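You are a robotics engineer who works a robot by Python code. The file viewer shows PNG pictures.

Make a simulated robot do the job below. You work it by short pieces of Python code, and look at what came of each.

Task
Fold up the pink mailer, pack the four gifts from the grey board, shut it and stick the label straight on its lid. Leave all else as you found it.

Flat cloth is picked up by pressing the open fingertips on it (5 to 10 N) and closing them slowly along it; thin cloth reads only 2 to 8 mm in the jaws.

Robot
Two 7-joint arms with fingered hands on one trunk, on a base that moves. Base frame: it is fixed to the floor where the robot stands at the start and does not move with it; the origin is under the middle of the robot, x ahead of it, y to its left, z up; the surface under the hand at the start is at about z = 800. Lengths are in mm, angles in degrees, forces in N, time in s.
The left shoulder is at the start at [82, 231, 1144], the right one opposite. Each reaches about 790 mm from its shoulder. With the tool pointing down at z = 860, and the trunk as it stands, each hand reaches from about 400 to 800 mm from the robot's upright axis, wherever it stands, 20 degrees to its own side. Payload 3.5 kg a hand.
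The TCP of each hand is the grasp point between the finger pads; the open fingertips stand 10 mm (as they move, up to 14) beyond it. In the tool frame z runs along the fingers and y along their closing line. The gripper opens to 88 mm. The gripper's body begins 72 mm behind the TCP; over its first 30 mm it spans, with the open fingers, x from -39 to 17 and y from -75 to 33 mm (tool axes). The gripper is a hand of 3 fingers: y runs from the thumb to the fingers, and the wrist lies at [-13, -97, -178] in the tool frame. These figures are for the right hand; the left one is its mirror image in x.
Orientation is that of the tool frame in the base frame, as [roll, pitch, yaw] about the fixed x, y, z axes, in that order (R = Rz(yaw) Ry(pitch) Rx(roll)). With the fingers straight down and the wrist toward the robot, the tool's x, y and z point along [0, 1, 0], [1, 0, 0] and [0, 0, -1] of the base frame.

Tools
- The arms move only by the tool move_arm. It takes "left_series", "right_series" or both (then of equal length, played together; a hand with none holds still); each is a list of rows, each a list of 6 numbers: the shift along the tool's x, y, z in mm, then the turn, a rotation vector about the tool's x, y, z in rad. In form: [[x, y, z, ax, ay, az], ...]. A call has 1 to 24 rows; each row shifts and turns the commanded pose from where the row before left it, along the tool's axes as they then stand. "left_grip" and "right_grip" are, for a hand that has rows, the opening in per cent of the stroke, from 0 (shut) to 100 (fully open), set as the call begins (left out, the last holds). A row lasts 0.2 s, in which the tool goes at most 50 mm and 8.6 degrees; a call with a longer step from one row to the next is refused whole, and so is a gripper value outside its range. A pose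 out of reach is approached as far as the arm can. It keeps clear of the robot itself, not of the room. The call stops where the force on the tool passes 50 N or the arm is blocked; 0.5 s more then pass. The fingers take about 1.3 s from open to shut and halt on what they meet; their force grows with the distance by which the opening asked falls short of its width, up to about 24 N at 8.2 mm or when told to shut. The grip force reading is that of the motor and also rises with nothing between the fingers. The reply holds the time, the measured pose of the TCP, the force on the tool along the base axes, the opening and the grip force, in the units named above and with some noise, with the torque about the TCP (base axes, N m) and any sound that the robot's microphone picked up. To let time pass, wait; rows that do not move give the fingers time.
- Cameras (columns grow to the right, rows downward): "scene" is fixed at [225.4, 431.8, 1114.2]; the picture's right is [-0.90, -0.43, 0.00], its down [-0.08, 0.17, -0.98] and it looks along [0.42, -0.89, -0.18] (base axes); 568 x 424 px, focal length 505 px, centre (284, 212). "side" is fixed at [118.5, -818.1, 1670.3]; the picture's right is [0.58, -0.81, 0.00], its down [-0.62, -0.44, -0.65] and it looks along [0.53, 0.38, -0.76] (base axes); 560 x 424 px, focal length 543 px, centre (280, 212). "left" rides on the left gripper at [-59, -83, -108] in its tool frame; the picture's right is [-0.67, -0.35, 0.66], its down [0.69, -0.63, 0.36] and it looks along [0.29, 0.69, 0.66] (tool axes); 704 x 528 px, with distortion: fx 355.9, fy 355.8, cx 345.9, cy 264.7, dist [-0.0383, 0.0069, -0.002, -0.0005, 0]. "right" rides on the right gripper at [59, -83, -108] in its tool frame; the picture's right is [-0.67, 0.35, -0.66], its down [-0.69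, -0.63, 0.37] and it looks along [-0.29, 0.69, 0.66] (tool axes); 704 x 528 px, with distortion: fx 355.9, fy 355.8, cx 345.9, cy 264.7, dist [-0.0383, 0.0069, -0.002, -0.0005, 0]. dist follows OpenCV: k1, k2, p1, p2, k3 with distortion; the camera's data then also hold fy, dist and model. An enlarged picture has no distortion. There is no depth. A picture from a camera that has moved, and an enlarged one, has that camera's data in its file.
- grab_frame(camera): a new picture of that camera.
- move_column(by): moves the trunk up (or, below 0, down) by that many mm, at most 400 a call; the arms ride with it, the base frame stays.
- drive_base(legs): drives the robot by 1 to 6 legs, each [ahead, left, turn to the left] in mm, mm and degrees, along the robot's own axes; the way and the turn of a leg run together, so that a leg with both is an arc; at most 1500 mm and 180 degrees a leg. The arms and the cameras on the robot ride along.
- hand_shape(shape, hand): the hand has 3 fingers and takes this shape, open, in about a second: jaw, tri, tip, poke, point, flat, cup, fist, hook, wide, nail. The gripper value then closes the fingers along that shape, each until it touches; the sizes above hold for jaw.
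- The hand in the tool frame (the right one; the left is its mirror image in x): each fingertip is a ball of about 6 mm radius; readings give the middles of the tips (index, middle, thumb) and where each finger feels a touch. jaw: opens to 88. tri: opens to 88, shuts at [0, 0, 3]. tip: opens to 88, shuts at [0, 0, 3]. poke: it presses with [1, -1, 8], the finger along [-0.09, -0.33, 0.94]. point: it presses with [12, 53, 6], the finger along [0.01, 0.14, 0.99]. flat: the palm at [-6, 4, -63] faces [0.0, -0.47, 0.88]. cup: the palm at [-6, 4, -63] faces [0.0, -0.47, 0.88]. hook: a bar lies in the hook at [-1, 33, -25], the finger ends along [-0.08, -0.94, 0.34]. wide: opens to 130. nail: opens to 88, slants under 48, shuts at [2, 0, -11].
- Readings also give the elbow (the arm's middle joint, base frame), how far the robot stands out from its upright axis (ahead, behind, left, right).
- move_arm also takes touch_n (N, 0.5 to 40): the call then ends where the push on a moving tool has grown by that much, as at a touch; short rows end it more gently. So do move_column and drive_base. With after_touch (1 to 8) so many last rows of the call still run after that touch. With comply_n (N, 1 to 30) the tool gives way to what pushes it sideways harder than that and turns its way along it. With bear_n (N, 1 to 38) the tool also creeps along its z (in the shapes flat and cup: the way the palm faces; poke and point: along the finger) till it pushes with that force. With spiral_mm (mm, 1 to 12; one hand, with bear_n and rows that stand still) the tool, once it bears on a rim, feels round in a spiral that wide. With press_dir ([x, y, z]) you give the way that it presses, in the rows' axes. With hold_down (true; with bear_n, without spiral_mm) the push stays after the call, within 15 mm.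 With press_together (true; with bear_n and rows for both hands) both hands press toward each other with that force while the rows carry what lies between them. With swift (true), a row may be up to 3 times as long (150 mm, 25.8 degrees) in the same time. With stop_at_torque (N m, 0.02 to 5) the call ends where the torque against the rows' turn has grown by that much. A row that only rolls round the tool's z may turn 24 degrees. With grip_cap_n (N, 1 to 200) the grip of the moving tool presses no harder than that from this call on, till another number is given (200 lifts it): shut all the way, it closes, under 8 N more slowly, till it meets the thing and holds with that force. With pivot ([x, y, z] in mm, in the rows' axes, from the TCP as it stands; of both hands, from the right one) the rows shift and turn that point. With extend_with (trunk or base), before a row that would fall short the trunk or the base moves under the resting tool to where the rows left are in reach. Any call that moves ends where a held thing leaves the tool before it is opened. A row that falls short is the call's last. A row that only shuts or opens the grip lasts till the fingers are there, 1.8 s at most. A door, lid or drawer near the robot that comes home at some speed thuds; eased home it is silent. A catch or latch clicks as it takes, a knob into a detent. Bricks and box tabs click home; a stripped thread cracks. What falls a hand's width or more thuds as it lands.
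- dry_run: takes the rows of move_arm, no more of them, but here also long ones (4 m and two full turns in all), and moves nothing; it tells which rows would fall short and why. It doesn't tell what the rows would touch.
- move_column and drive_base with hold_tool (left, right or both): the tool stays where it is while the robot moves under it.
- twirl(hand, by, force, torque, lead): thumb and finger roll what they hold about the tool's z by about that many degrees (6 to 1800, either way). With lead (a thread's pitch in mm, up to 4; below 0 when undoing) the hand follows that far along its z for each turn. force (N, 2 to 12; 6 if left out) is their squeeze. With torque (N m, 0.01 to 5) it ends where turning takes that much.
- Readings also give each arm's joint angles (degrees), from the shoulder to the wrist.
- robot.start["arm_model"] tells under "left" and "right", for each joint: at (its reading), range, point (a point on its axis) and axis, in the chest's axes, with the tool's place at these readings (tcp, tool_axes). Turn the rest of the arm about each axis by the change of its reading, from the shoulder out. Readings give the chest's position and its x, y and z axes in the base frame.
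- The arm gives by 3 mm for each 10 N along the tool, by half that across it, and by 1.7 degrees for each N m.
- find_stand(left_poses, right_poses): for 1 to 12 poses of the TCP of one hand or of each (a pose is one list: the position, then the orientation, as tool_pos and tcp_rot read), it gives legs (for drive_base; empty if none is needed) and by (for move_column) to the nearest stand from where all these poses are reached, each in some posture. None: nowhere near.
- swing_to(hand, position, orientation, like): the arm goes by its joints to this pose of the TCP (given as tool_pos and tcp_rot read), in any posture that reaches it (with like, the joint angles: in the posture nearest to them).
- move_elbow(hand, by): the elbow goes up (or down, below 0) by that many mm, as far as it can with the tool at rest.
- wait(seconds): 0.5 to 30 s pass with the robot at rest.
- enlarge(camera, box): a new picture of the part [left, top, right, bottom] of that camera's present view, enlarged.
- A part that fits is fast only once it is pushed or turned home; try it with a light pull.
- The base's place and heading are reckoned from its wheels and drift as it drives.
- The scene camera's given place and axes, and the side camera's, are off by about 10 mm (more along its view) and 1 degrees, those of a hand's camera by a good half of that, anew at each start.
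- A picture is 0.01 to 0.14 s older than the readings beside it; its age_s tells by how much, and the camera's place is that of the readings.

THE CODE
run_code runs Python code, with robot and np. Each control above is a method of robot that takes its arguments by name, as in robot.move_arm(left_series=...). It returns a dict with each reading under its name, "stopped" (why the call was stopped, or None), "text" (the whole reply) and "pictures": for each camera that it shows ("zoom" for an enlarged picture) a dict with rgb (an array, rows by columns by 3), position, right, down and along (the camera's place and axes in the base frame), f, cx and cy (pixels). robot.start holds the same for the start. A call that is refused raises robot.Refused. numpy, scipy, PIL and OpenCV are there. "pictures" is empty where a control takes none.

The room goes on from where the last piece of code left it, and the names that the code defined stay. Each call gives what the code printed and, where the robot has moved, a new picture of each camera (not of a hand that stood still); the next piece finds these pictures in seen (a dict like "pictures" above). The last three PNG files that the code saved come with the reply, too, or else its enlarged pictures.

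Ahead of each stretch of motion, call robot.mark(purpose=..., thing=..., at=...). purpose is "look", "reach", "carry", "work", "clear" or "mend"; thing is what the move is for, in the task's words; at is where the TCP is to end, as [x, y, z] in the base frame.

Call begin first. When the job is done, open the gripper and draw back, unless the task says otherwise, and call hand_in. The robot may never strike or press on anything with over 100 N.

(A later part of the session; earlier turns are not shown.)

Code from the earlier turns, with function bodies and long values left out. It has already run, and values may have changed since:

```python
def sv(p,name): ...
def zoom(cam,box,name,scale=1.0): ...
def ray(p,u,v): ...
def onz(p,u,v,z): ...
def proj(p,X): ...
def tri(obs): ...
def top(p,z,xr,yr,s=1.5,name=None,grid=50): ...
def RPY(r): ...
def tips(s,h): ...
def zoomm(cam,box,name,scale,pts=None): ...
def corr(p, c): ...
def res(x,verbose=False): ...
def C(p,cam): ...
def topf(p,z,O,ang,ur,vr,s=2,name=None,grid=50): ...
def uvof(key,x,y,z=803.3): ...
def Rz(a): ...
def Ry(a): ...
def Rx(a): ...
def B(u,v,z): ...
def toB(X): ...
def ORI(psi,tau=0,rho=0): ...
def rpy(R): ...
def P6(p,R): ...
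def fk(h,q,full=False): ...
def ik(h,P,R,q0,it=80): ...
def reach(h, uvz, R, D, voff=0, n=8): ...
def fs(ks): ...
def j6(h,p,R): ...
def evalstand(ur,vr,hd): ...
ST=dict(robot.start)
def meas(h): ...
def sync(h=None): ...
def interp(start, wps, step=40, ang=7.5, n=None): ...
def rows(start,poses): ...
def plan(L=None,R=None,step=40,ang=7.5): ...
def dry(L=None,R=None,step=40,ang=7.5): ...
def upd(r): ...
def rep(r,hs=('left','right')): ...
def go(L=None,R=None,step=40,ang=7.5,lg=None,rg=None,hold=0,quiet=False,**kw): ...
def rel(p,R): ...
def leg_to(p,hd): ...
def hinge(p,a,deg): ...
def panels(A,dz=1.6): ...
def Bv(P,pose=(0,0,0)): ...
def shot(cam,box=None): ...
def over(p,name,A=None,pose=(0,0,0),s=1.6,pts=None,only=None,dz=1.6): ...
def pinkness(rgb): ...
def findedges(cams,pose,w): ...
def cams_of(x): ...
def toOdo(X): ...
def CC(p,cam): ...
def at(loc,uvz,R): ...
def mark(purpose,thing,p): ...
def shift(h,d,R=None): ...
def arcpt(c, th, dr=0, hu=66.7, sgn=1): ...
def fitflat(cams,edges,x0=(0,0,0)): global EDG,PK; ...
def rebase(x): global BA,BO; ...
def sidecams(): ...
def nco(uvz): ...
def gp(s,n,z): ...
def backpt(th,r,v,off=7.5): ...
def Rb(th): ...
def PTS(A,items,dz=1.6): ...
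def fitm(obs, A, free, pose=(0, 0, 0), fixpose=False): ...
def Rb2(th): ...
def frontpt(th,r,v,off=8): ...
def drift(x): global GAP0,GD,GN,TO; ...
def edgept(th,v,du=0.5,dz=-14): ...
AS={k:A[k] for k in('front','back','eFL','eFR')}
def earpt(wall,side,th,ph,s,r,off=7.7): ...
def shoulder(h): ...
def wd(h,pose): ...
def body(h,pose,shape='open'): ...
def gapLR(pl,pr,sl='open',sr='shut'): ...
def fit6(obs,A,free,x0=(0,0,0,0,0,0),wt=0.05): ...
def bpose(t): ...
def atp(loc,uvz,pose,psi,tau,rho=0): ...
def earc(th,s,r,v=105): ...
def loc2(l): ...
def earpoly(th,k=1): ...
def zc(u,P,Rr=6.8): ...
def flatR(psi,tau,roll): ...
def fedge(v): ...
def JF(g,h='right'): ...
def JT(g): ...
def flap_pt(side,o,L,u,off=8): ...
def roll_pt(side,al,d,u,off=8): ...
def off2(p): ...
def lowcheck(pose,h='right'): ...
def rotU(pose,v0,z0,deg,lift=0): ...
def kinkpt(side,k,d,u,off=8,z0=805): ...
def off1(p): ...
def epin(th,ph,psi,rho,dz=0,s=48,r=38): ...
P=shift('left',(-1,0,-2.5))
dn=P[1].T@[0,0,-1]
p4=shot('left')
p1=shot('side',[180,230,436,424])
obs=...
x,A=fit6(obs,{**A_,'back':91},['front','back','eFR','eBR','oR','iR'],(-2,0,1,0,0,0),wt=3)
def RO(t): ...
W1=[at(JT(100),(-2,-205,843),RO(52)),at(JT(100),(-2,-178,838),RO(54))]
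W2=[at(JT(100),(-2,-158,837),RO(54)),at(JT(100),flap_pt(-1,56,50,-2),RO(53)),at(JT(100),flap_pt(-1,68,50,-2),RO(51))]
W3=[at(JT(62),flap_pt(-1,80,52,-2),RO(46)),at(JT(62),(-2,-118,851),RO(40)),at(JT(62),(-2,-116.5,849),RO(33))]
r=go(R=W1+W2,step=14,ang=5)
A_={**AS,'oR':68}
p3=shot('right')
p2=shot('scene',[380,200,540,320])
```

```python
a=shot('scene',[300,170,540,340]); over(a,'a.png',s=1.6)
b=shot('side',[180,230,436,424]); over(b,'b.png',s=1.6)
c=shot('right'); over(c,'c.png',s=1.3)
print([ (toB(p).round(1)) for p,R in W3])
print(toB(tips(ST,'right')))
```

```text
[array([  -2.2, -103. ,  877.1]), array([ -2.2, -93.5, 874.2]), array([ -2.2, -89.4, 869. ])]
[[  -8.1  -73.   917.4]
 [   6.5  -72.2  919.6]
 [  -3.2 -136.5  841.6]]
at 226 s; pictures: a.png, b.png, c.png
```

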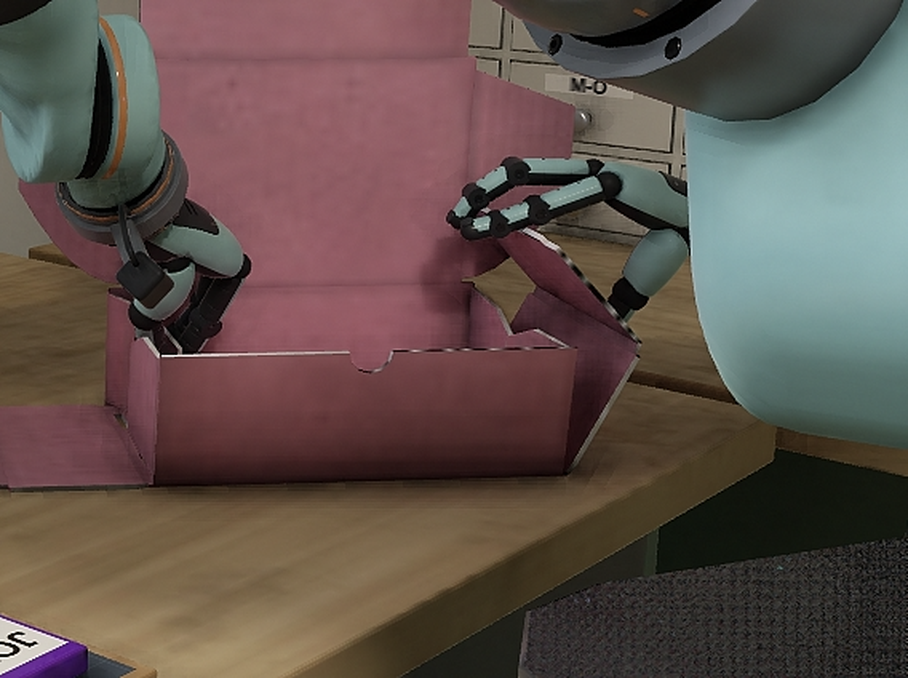

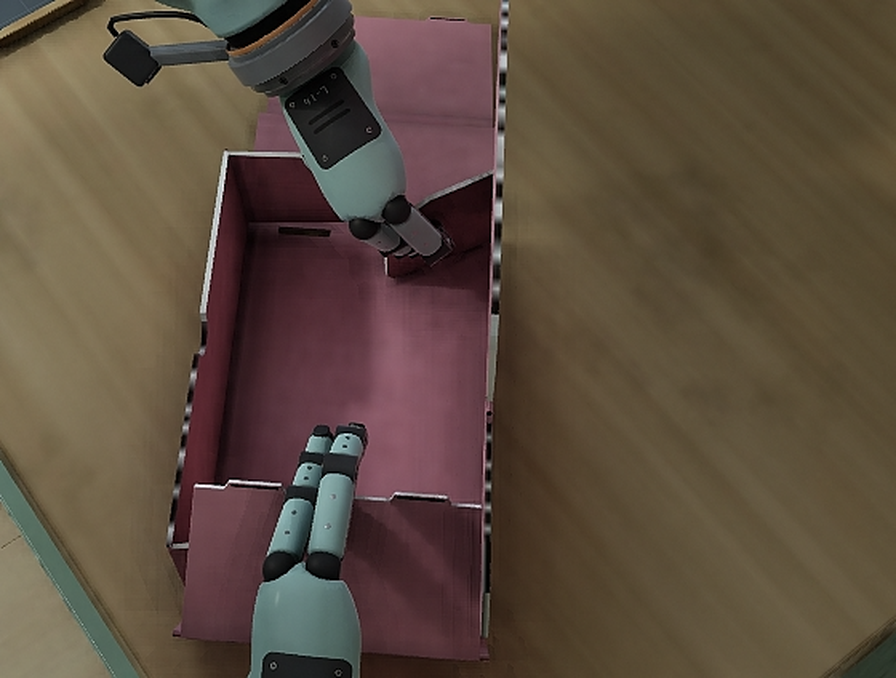

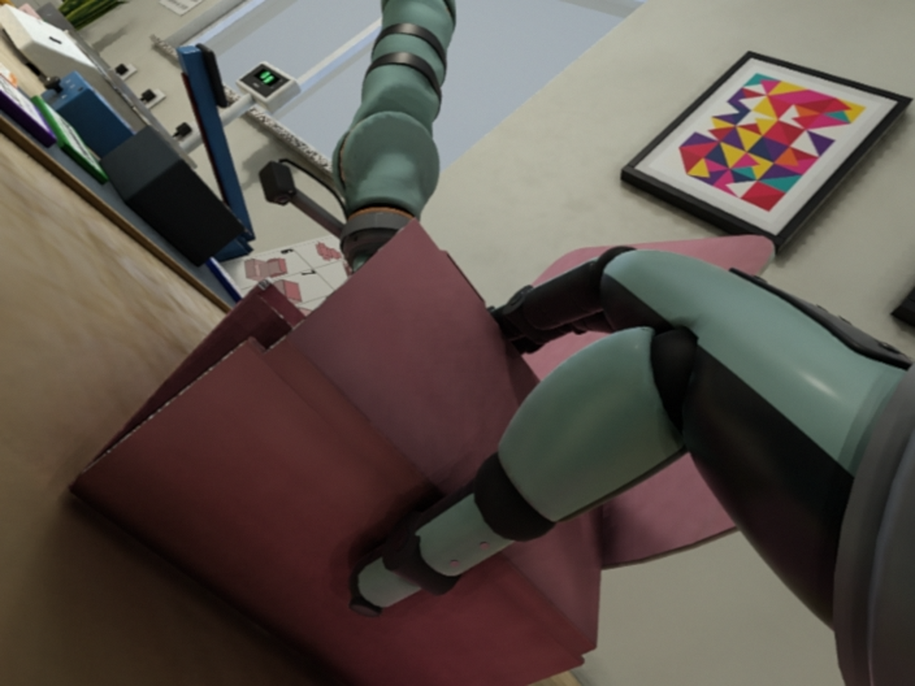

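```python
W3a=[at(JT(88),flap_pt(-1,82,53,-2),RO(48))]
W3b=[at(JT(62),(-2,-117.5,851),RO(40)),at(JT(62),(-2,-115,849),RO(32))]
mark('work','right side wall of the mailer',W3b[-1][0])
r=go(R=W3a,step=6,ang=3,rg=88)
if not r['stopped']:
    r=go(R=W3b,step=7,ang=4,rg=62)
a=shot('scene',[380,200,540,320]); over(a,'a.png',s=1.5)
b=shot('side',[180,230,436,424]); over(b,'b.png',s=1.5)
```

```text
t 226.9 stopped: None
right B [ -2.9 -95.8 885. ] cmdErr [-0.7 -1.  -2.7] 0.7 F [-0.5 -4.2 -1.5] w 74.4 ff 7.8 q [47, 64, -55, 99, -15, 33, 57]
   tips [[-7.5, -66.0, 910.7], [6.5, -67.4, 910.9], [-2.5, -127.2, 848.4]] elbow [-181. -511. 1017.]
  >> left_touch: [[-5.1, 1.7, 3.8], [9.5, -0.5, 2.0], [-1.6, -1.8, 2.4]]
  >> right_touch: [[5.6, 35.1, -17.7], -, [-0.1, -44.2, 3.6]]
  >> right joints allow a turn about the tool's z of: [140.0, -230.0]
  >> stops so far: 1, the hardest at 56 N
t 228.2 stopped: None
right B [ -3.3 -89.6 867.4] cmdErr [-1.1 -2.1 -1.1] 0.7 F [-2.5 -8.5  3. ] w 64.4 ff 23.9 q [67, 68, -77, 103, -21, 21, 76]
   tips [[-7.5, -57.9, 881.6], [6.5, -62.9, 881.7], [-3.2, -122.2, 843.7]] elbow [-144. -490. 1084.]
  >> left_touch: [[-5.9, 1.2, 3.0], [9.9, -1.1, 2.0], [-0.6, -2.5, 2.7]]
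  >> right_touch: [[6.5, 34.9, -17.7], -, [0.0, -36.8, 3.7]]
  >> right joints allow a turn about the tool's z of: [130.0, -240.0]
  >> stops so far: 1, the hardest at 56 N
at 228 s; pictures: scene, right, side, a.png, b.png
```

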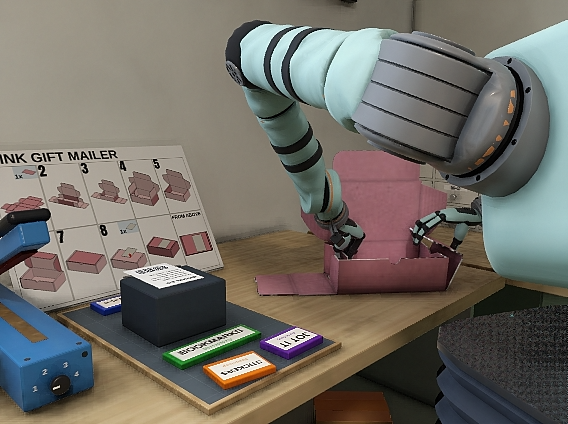

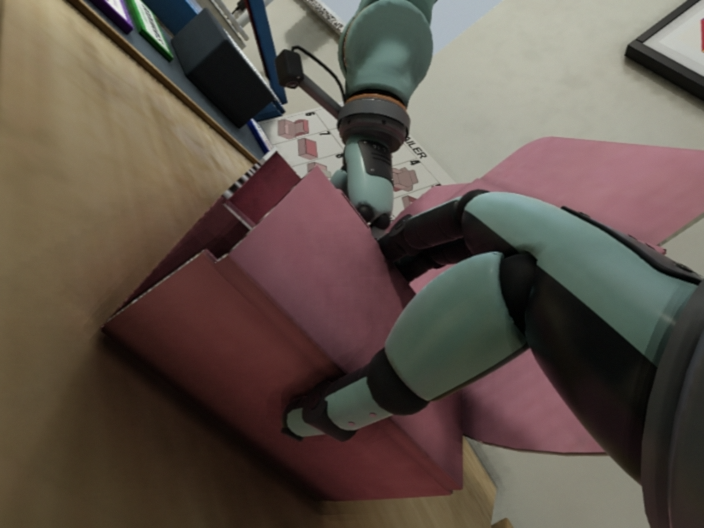

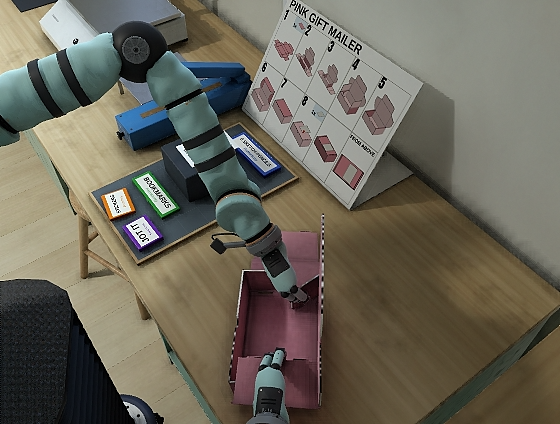

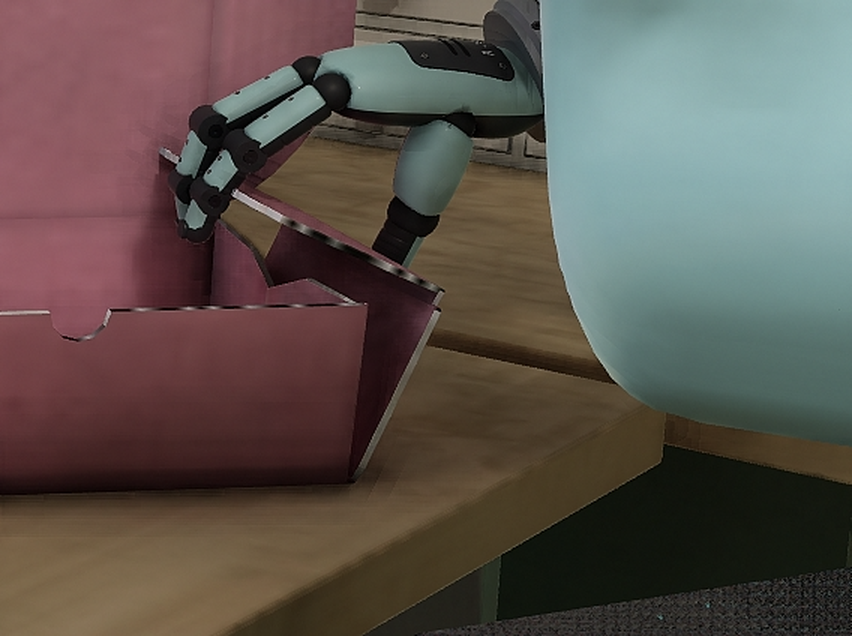

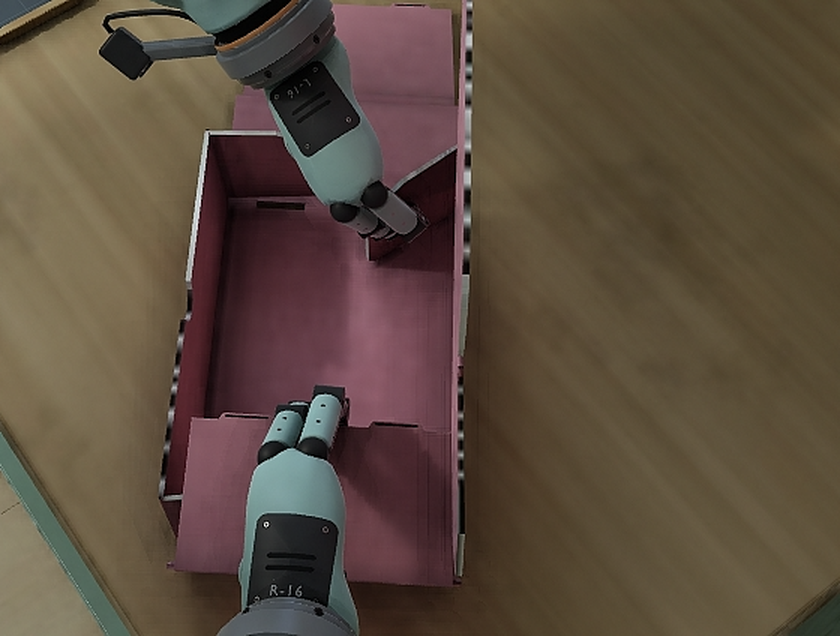

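```python
A=dict(AS); A.update(oR=68,sR=35,iR=47)
a=shot('scene',[320,220,480,320]); over(a,'a.png',A,s=1.8,only=['front','floor','oR','iR','back','oL','iL'])
b=shot('side',[200,240,370,424]); over(b,'b.png',A,s=1.8,only=['front','floor','oR','iR','back','slot','oL','iL'])
c=shot('right'); over(c,'c.png',A,s=1.5,only=['oR','iR','front'])
```

```text
at 228 s; pictures: a.png, b.png, c.png
```

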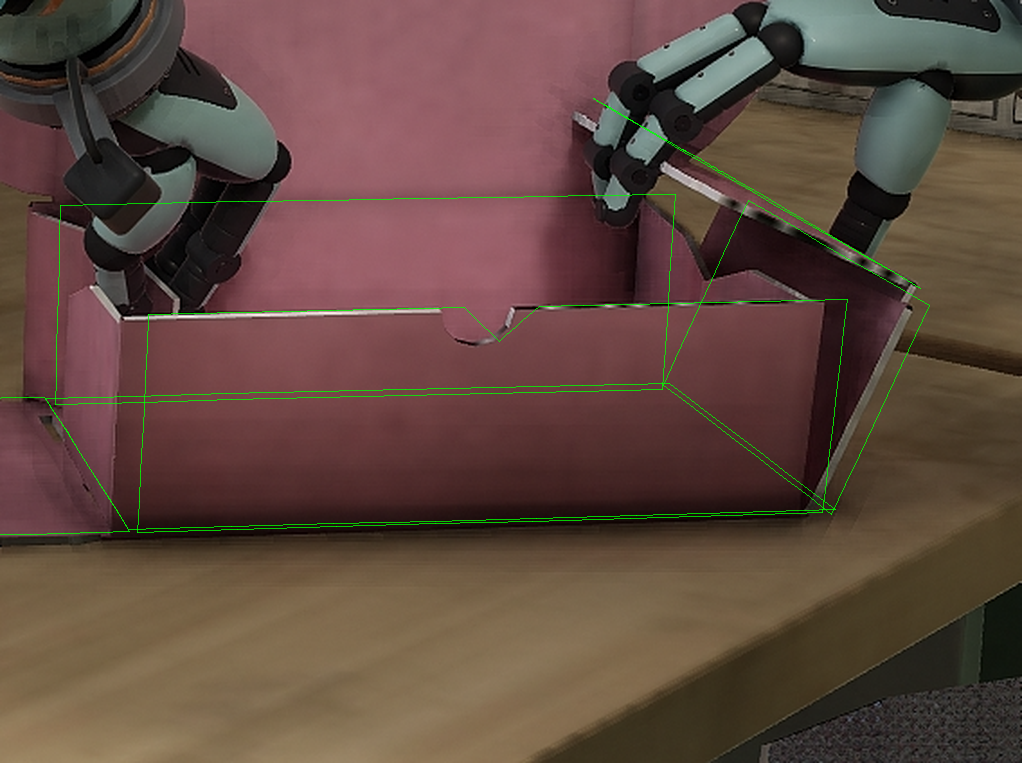

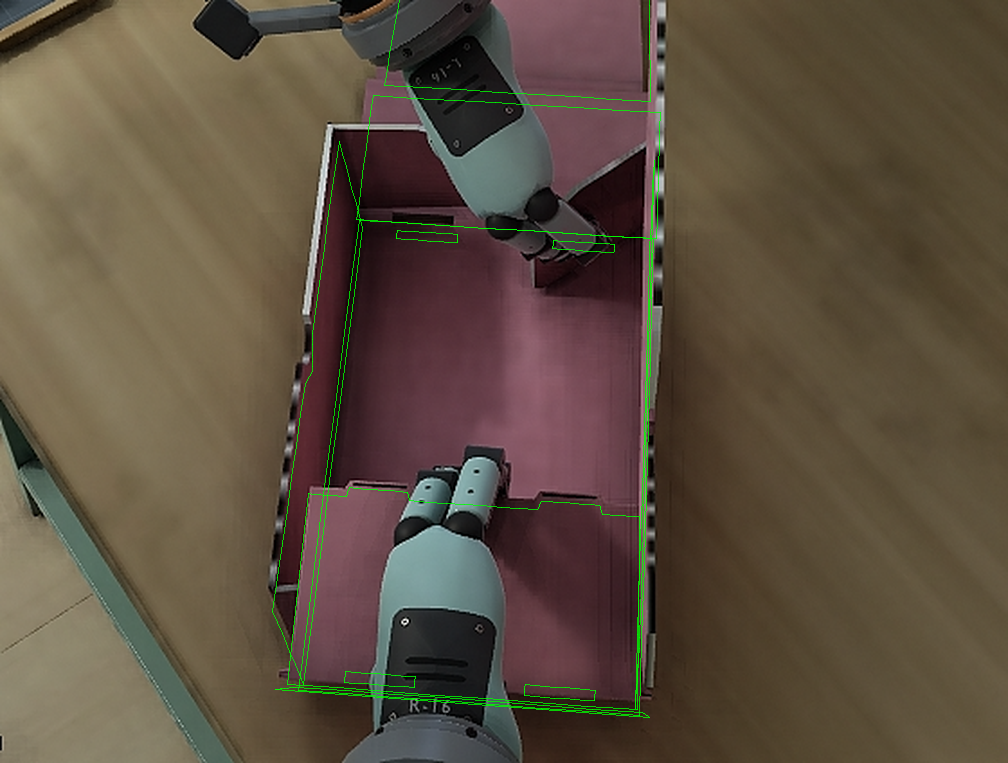

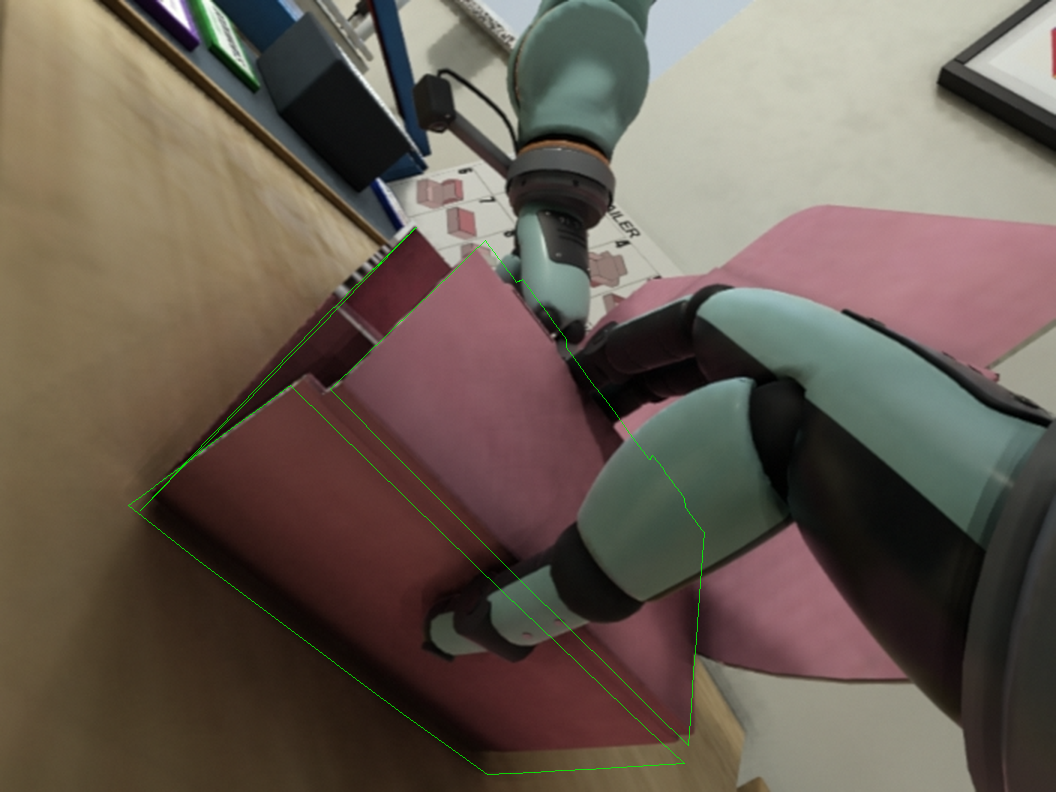

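```python
obs=[(a,1.8,[(('front',-135.3,105,-1),(121,319)),(('front',-135.3,-105,-1),(823,301)),(('front',-66.7,105,-1),(110,535)),(('front',-66.7,-105,-1),(803,514)),(('oR',-68,-177.3,0),(908,308)),(('iR',-60.7,-250.5,0),(665,166)),(('iR',60.7,-250.5,0),(577,116))]),
(b,1.8,[(('floor',-49.1,103.7),(393,213)),(('floor',-21.6,103.7),(454,216)),(('front',-135.3,105,-1),(328,124)),(('iR',-60.7,-250.5,-1),(310,487))]),
(c,1.5,[(('oR',-68,-108,-1),(158,498)),(('oR',-68,-177.3,-1),(304,376)),(('iR',-60.7,-250.5,-1),(476,246))])]
x,A=fit6(obs,A,['front','oR','sR','iR'],x0=np.array([0,8,0,0,0,0.]))
rebase(x[:3]); AS.update(A)
print(toB(tips(ST,'right')), PTS(A,[('iR',0,-250.5,0),('oR',0,-177.3,0)]))
WA=[at(JT(100),flap_pt(-1,68,52,-2),RO(50)),at(JT(100),flap_pt(-1,76,55,-2),RO(58)),at(JT(100),flap_pt(-1,86,55,-2),RO(56))]
for w in WA: print(toB(w[0]),toB(w[0]+w[1]@JF(100)),lowcheck(w),wd('right',w))
dry(R=WA,step=10,ang=5)
```

```text
pose [-1.11, 9.52, 0.64, -0.1, 0.3, 0.76] {'front': 83.4, 'oR': 67.2, 'sR': -13.2, 'iR': 101.2} res [0.6, 0.2, 0.7, 1.2, 1.2, 16.8, 1.1, 0.6, 0.3, 0.5, 0.7, 4.6, 0.6, 0.3]
[[  -7.2  -67.4  881.6]
 [   6.8  -72.5  881.7]
 [  -3.6 -131.7  843.7]] [[   0.   -77.8  898.7]
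 [   0.  -134.9  865.6]]
[  -2.2 -104.3  886.5] [  0.1 -70.6 922.8] [(59, -102), (76, -8), (86, -60), (109, -108), (123, -138), (76, -112)] 442.33344662430363
[  -2.2 -104.3  896.6] [  0.1 -75.9 937.3] [(51, -103), (58, -6), (78, -57), (109, -103), (128, -132), (77, -112)] 450.19633482683423
[ -2.2 -93.5 898.6] [  0.1 -63.8 938.2] [(58, -111), (67, -14), (84, -66), (113, -113), (132, -142), (82, -120)] 446.7683996068599
every row is in reach
right fingertips at the last pose, as now bent (base frame): [[410.0, -601.0, 922.0], [414.0, -614.0, 921.0], [376.0, -627.0, 862.0]]
at 228 s; pictures: scene, side
```

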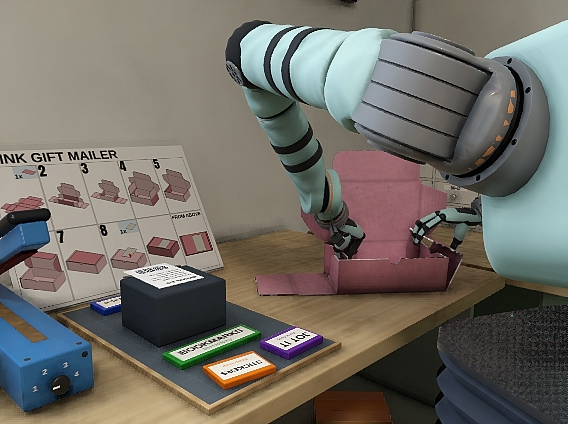

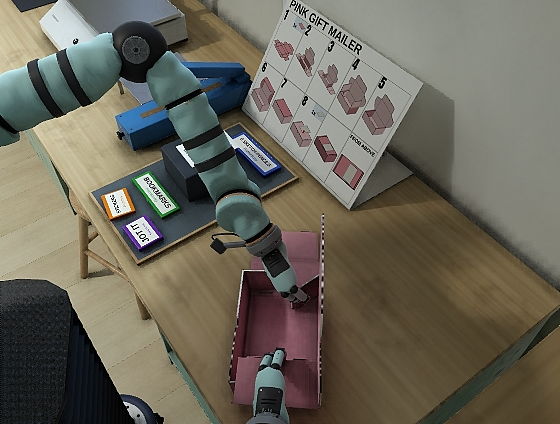

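```python
obs[0][2][5]=(('iR',-60.7,-250.5,0),(722,199))
obs[0][2].append((('iR',-63.3,-183.6,0),(912,288)))
x,A=fit6(obs,A,['front','oR','sR','iR'])
rebase(x[:3]); AS.update(A)
print(toB(tips(ST,'right')), PTS(A,[('iR',0,-250.5,0),('oR',0,-177.3,0),('iR',0,-183.6,0)]))
print(toB(tips(ST,'left')))
```

```text
pose [0.19, 0.14, 0.13, -0.03, -0.15, 1.08] {'front': 84.0, 'oR': 67.7, 'sR': -26.3, 'iR': 113.9} res [0.7, 0.1, 0.8, 1.3, 1.1, 0.4, 0.9, 0.8, 0.5, 0.3, 0.3, 0.7, 4.5, 0.5, 0.7]
[[  -7.5  -67.5  881.6]
 [   6.5  -72.6  881.7]
 [  -4.  -131.8  843.7]] [[   0.   -78.3  898. ]
 [   0.  -134.3  865.8]
 [   0.  -139.   870. ]]
[[ 28.4  71.7 833.8]
 [ 39.2  78.6 840. ]
 [ 26.9  81.1 836.6]]
at 228 s; pictures: none, as the robot has not moved
```

```python
WA=[at(JT(100),flap_pt(-1,64,55,-2),RO(54)),at(JT(100),flap_pt(-1,74,55,-2),RO(58)),at(JT(100),flap_pt(-1,86,54,-2),RO(55))]
mark('mend','right side wall of the mailer',WA[-1][0])
r=go(R=WA,step=10,ang=5.5,rg=100)
a=shot('scene',[380,200,540,320]); over(a,'a.png',s=1.5)
b=shot('side',[180,230,436,424]); over(b,'b.png',s=1.5)
```

```text
t 230.3 stopped: None
right B [ -3.7 -95.3 893.7] cmdErr [-1.5 -2.6 -3.4] 0.3 F [-1.  -3.3 -1.5] w 82.9 ff 0.1 q [43, 59, -51, 96, -13, 38, 51]
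   tips [[-8.6, -64.0, 933.1], [5.7, -64.8, 933.3], [-4.2, -126.3, 850.1]] elbow [-195. -508.  993.]
  >> left_touch: [[-6.4, 0.3, 3.8], [9.5, -1.0, 2.4], [-0.6, -2.4, 2.1]]
  >> right_touch: [-, -, [1.0, -50.2, 2.9]]
  >> right joints allow a turn about the tool's z of: [150.0, -230.0]
  >> stops so far: 1, the hardest at 56 N
at 230 s; pictures: scene, right, side, a.png, b.png
```

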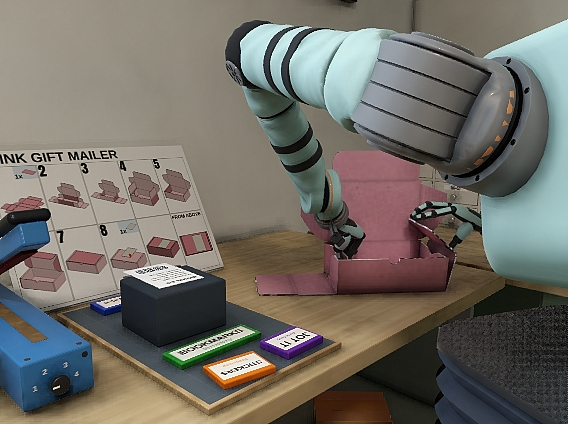

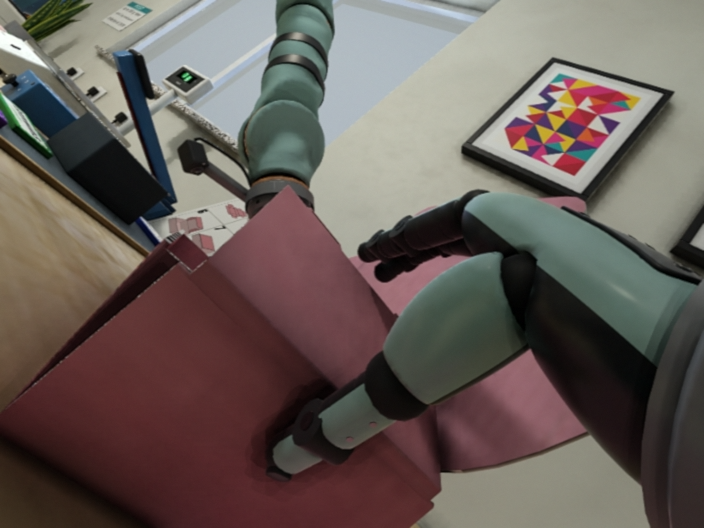

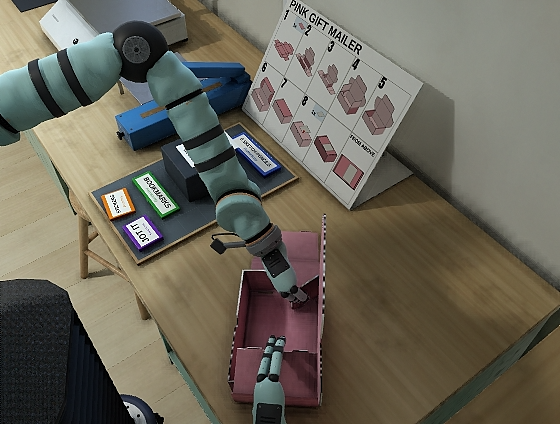

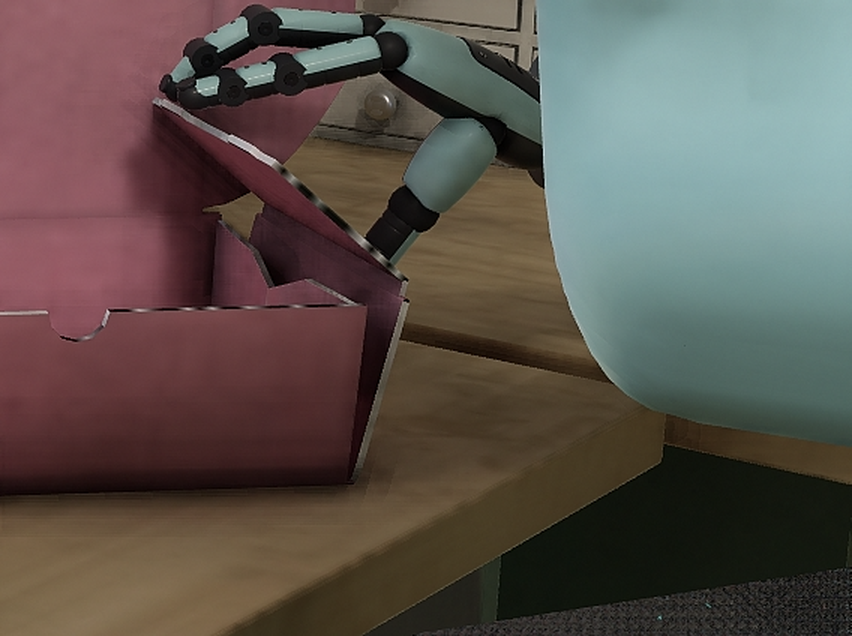

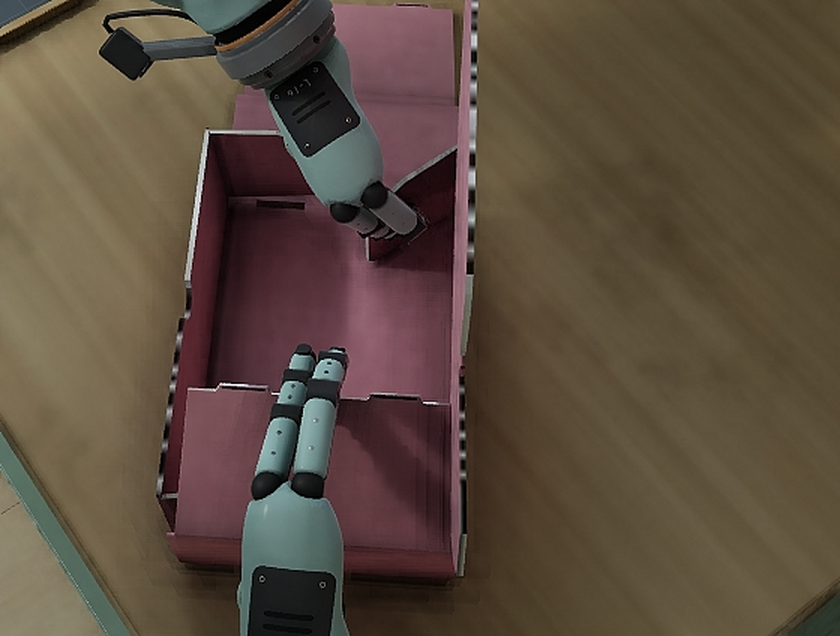

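```python
WB=[at(JT(85),(-1.5,-117.5,854.5),RO(57)),at(JT(70),(-1.5,-114,854),RO(56)),at(JT(60),(-1.5,-113.5,853.5),RO(52))]
for t,z in ((46,853),(40,853),(34,852.5),(28,852),(22,851),(16,850),(11,849)):
    WB.append(at(JT(60),(-1.5,-114,z),RO(t)))
for w in WB: print(toB(w[0]).round(1),toB(w[0]+w[1]@JF(60)).round(1))
print(len(plan(None,WB,40,7.5)['right']))
d=dry(R=WB)
if d['text'].startswith('every'):
    mark('work','right inner wall of the mailer',WB[-1][0])
    r=go(R=WB,rg=60)
    a=shot('scene',[380,200,540,320]); over(a,'a.png',s=1.5)
    b=shot('side',[180,230,436,424]); over(b,'b.png',s=1.5)
```

```text
[ -1.7 -95.4 892.1] [  0.6 -75.9 917.7]
[ -1.7 -94.9 885.9] [  0.6 -74.9 911.1]
[ -1.7 -94.9 880.6] [  0.6 -73.2 904.3]
[ -1.7 -92.6 878. ] [  0.6 -68.6 899.3]
[ -1.7 -90.2 875.6] [  0.6 -64.  894.3]
[ -1.7 -87.9 872.5] [  0.6 -59.9 888.4]
[ -1.7 -86.  869.2] [  0.6 -56.5 882. ]
[ -1.7 -84.3 865.1] [  0.6 -53.6 874.9]
[ -1.7 -83.  861. ] [  0.6 -51.5 867.4]
[ -1.7 -82.2 857.2] [  0.6 -50.2 860.9]
10
every row is in reach
right fingertips at the last pose, as now bent (base frame): [[443.0, -581.0, 862.0], [450.0, -594.0, 862.0], [357.0, -637.0, 845.0]]
t 232.8 stopped: None
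right B [ -2.8 -81.2 854.8] cmdErr [-1.1  0.9 -2.4] 0.2 F [-1.5 -4.   2. ] w 55.0 ff 6.2 q [102, 59, -114, 102, -25, 12, 100]
   tips [[-7.7, -49.7, 856.7], [6.7, -47.8, 859.7], [-2.9, -115.8, 844.6]] elbow [-108. -420. 1184.]
  >> left_touch: [[-6.1, 0.4, 2.9], [9.3, -1.2, 1.9], [-0.2, -3.6, 1.8]]
  >> right_touch: [[5.5, 28.0, 6.4], -, [0.0, -31.4, 2.7]]
  >> right joints allow a turn about the tool's z of: [110.0, -270.0]
  >> stops so far: 1, the hardest at 56 N
at 233 s; pictures: scene, right, side, a.png, b.png
```

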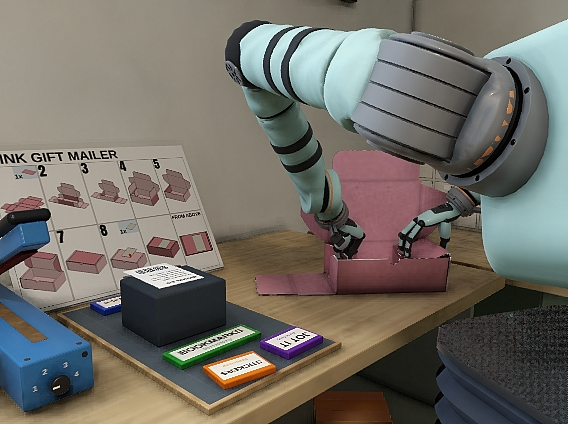

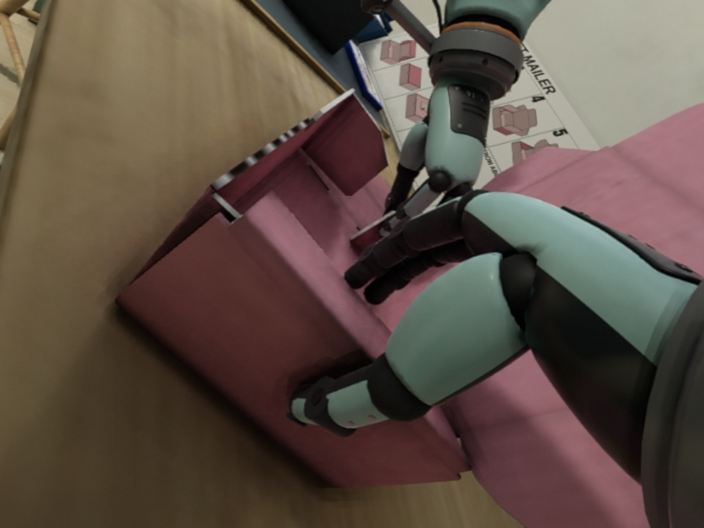

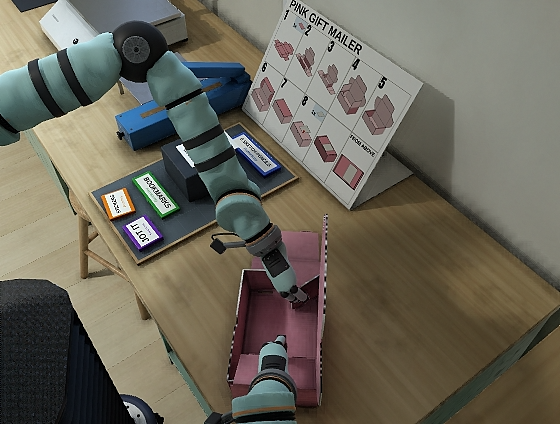

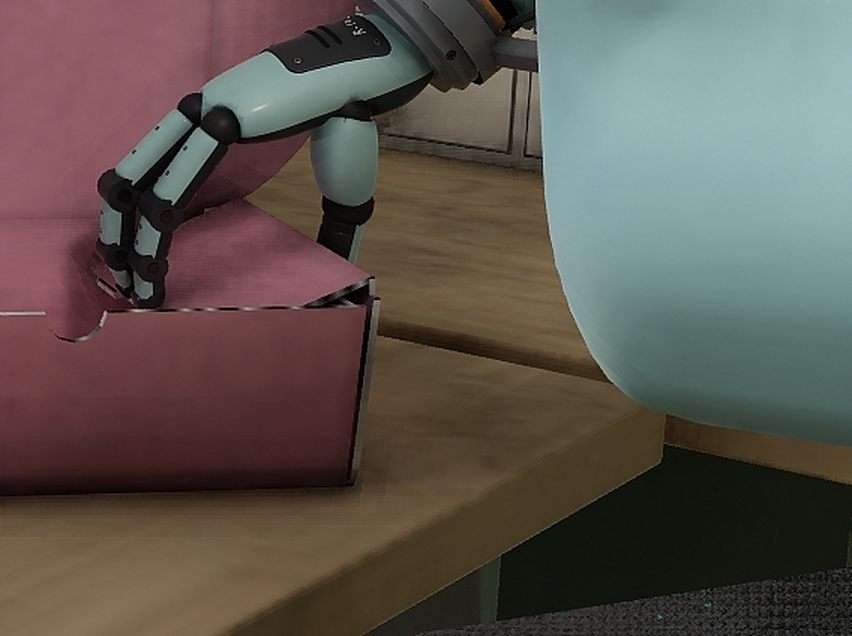

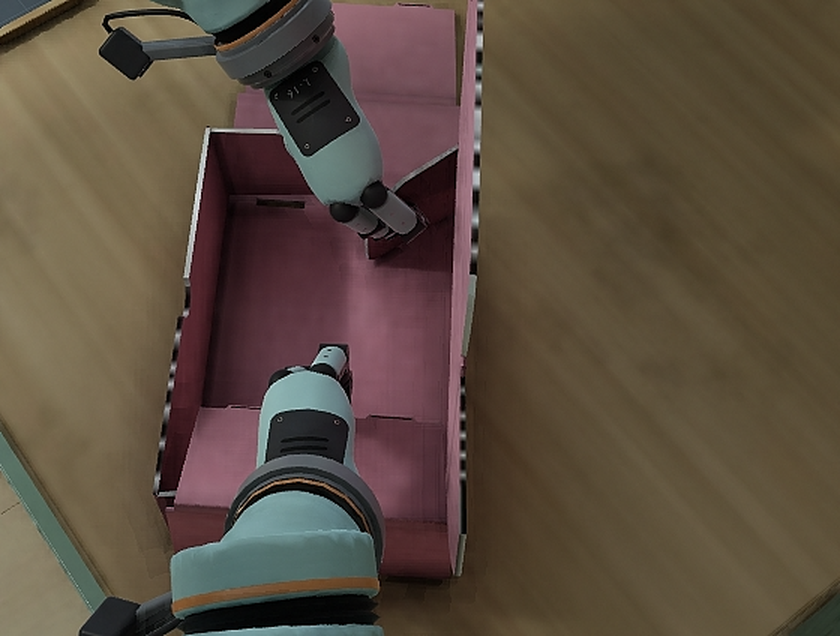

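```python
print([j['range'] for j in robot.start['arm_model']['right']['joints']] if 'joints' in robot.start['arm_model']['right'] else robot.start['arm_model']['right'])
WC=[at(JT(48),(-1.5,-114.5,843),RO(6)),at(JT(34),(-1.5,-114.5,838.5),RO(3)),at(JT(20),(-1.5,-115,836.5),RO(1)),at(JT(10),(-1.5,-115.5,836),RO(0))]
for w,g in zip(WC,(48,34,20,10)): print(toB(w[0]).round(1),toB(w[0]+w[1]@JF(g)).round(1))
d=dry(R=WC)
```

```text
{'at': [17.29, 140.1, -45.03, 134.81, 34.12, -8.12, 96.73], 'range': [[-66.0, 170.0], [-23.0, 147.0], [-147.0, 147.0], [2.0, 144.0], [-164.0, 164.0], [-164.0, 164.0], [-172.0, 172.0]], 'point': [[36.6, -171.1, 1.1], [42.5, -238.3, 2.1], [27.8, -296.7, 69.3], [17.8, -446.9, 219.7], [97.7, -458.8, 167.9], [237.6, -435.4, 35.0], [277.8, -435.5, -2.5]], 'axis': [[-0.0011, -0.9549, 0.2971], [-0.954, -0.088, -0.2865], [-0.1638, -0.6474, 0.7444], [0.4977, 0.5973, 0.629], [0.7197, 0.1203, -0.6837], [0.9519, 0.1032, 0.2886], [0.7322, -0.0016, -0.6811]], 'slides': [False, False, False, False, False, False, False], 'tcp': [364.0, -423.1, -123.2], 'tool_axes': [[-0.0008, 1.0, -0.0032], [0.9846, 0.0014, 0.1748], [0.1748, -0.003, -0.9846]]}
[ -1.7 -87.2 847.9] [  0.6 -60.2 848.2]
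[ -1.7 -93.  841.6] [  0.6 -72.1 840.2]
[ -1.7 -99.4 838.8] [  0.6 -84.7 836.5]
[  -1.7 -104.2  838. ] [  0.6 -93.8 835.5]
every row is in reach
right fingertips at the last pose, as now bent (base frame): [[408.0, -602.0, 831.0], [417.0, -613.0, 834.0], [354.0, -640.0, 833.0]]
at 233 s; pictures: scene, side
```

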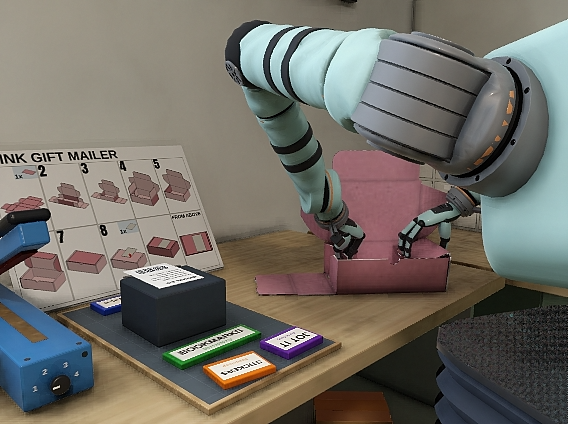

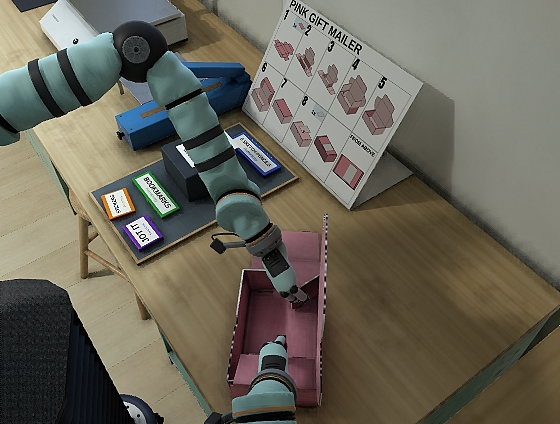

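```python
mark('work','right inner wall of the mailer',WC[-1][0])
r=go(R=WC,rg=0,hold=2)
a=shot('scene',[380,200,540,320]); over(a,'a.png',s=1.5)
b=shot('side',[200,300,360,424]); over(b,'b.png',s=1.5)
```

```text
t 234.4 stopped: stopped in row 6 (right hand): the held thing left the tool; the commanded pose is now the measured one
right B [  -1.9 -100.   837.3] cmdErr [-0.2  4.2 -0.7] 0.2 F [-0.6  2.9 -0.7] w 32.8 ff 4.3 q [112, 52, -128, 101, -25, 11, 106]
   tips [[-6.8, -75.5, 832.4], [6.9, -76.1, 834.7], [-2.2, -119.5, 835.4]] elbow [-108. -377. 1220.]
  >> left_touch: [[-4.8, -0.6, 3.5], [9.2, -0.6, 2.8], [0.1, -3.2, 1.8]]
  >> right_touch: [[5.3, 19.4, 6.0], [-9.7, 18.3, 6.3], [0.5, -12.8, 3.3]]
  >> right joints allow a turn about the tool's z of: [110.0, -280.0]
  >> stops so far: 1, the hardest at 56 N
  >> stopped in row 6 (right hand): the held thing left the tool; the commanded pose is now the measured one
at 234 s; pictures: scene, right, side, a.png, b.png
```

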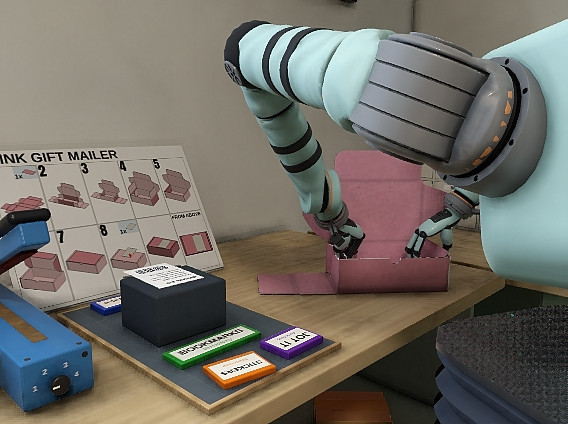

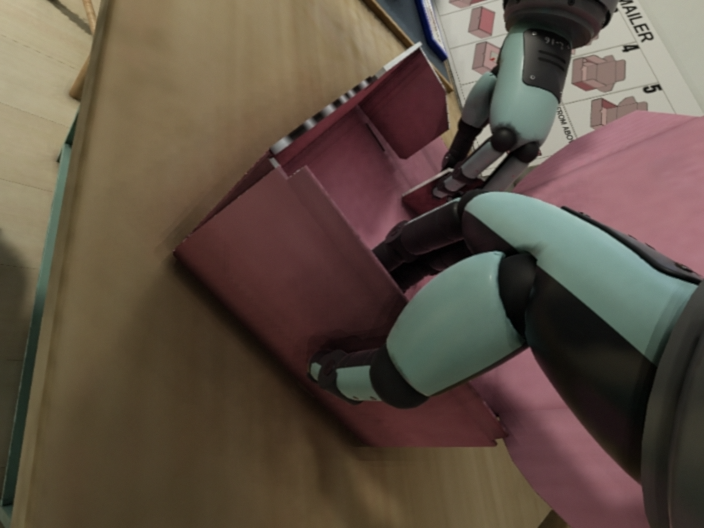

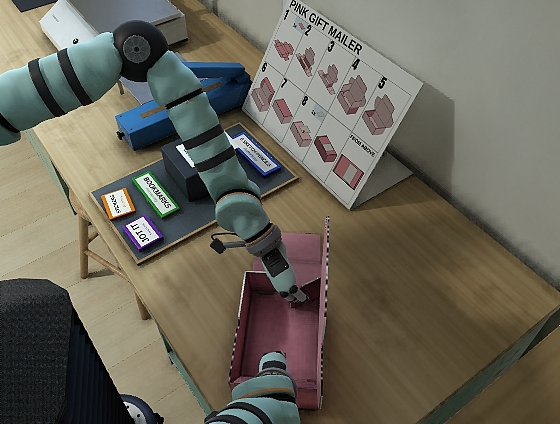

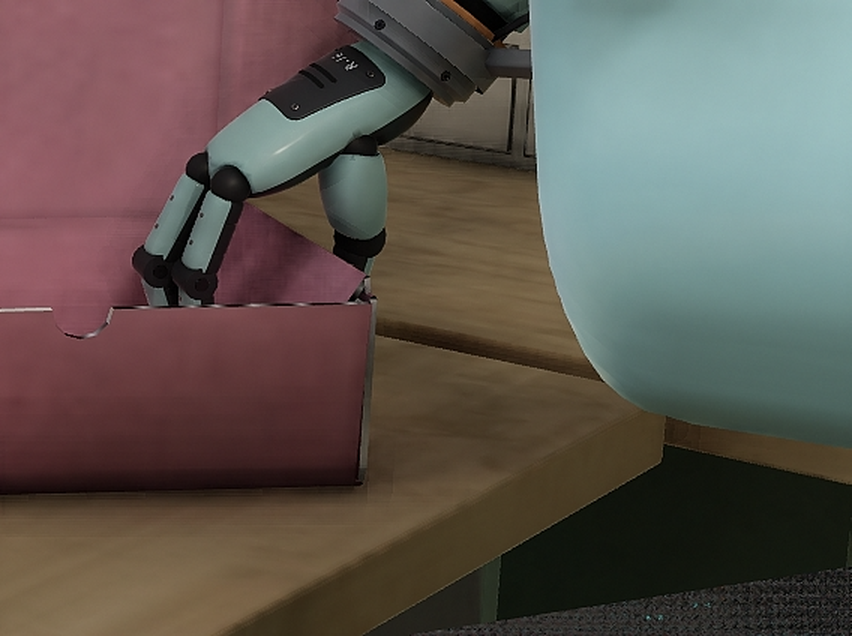

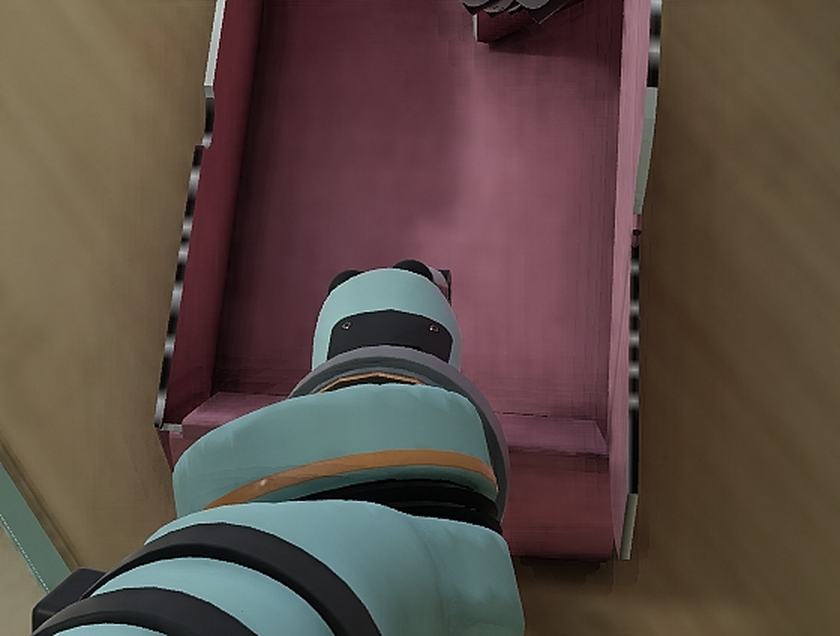

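```python
WC=[(B(-1.7,-104,836),RO(0)),(B(-1.7,-107,835),RO(0))]
r=go(R=WC,rg=0,hold=3)
a=shot('scene',[410,225,490,300]); over(a,'a.png',s=1.5)
b=shot('side',[200,300,360,424]); over(b,'b.png',s=1.5)
```

```text
t 236.0 stopped: None
right B [  -0.9 -108.8  832.4] cmdErr [ 0.8 -1.8 -2.6] 0.2 F [0.6 2.9 0.3] w 24.4 ff 15.7 q [111, 54, -128, 101, -25, 11, 105]
   tips [[-4.7, -90.1, 829.0], [8.9, -91.1, 830.2], [-0.7, -122.3, 830.7]] elbow [-106. -383. 1218.]
  >> left_touch: [[-5.4, -1.3, 3.1], [11.5, 1.2, 2.7], [0.9, -3.1, 2.2]]
  >> right_touch: [[4.7, 15.9, 5.1], [-8.8, 14.0, 5.2], [-0.4, -10.1, 1.5]]
  >> right joints allow a turn about the tool's z of: [110.0, -280.0]
  >> stops so far: 1, the hardest at 56 N
at 237 s; pictures: scene, right, side, a.png, b.png
```

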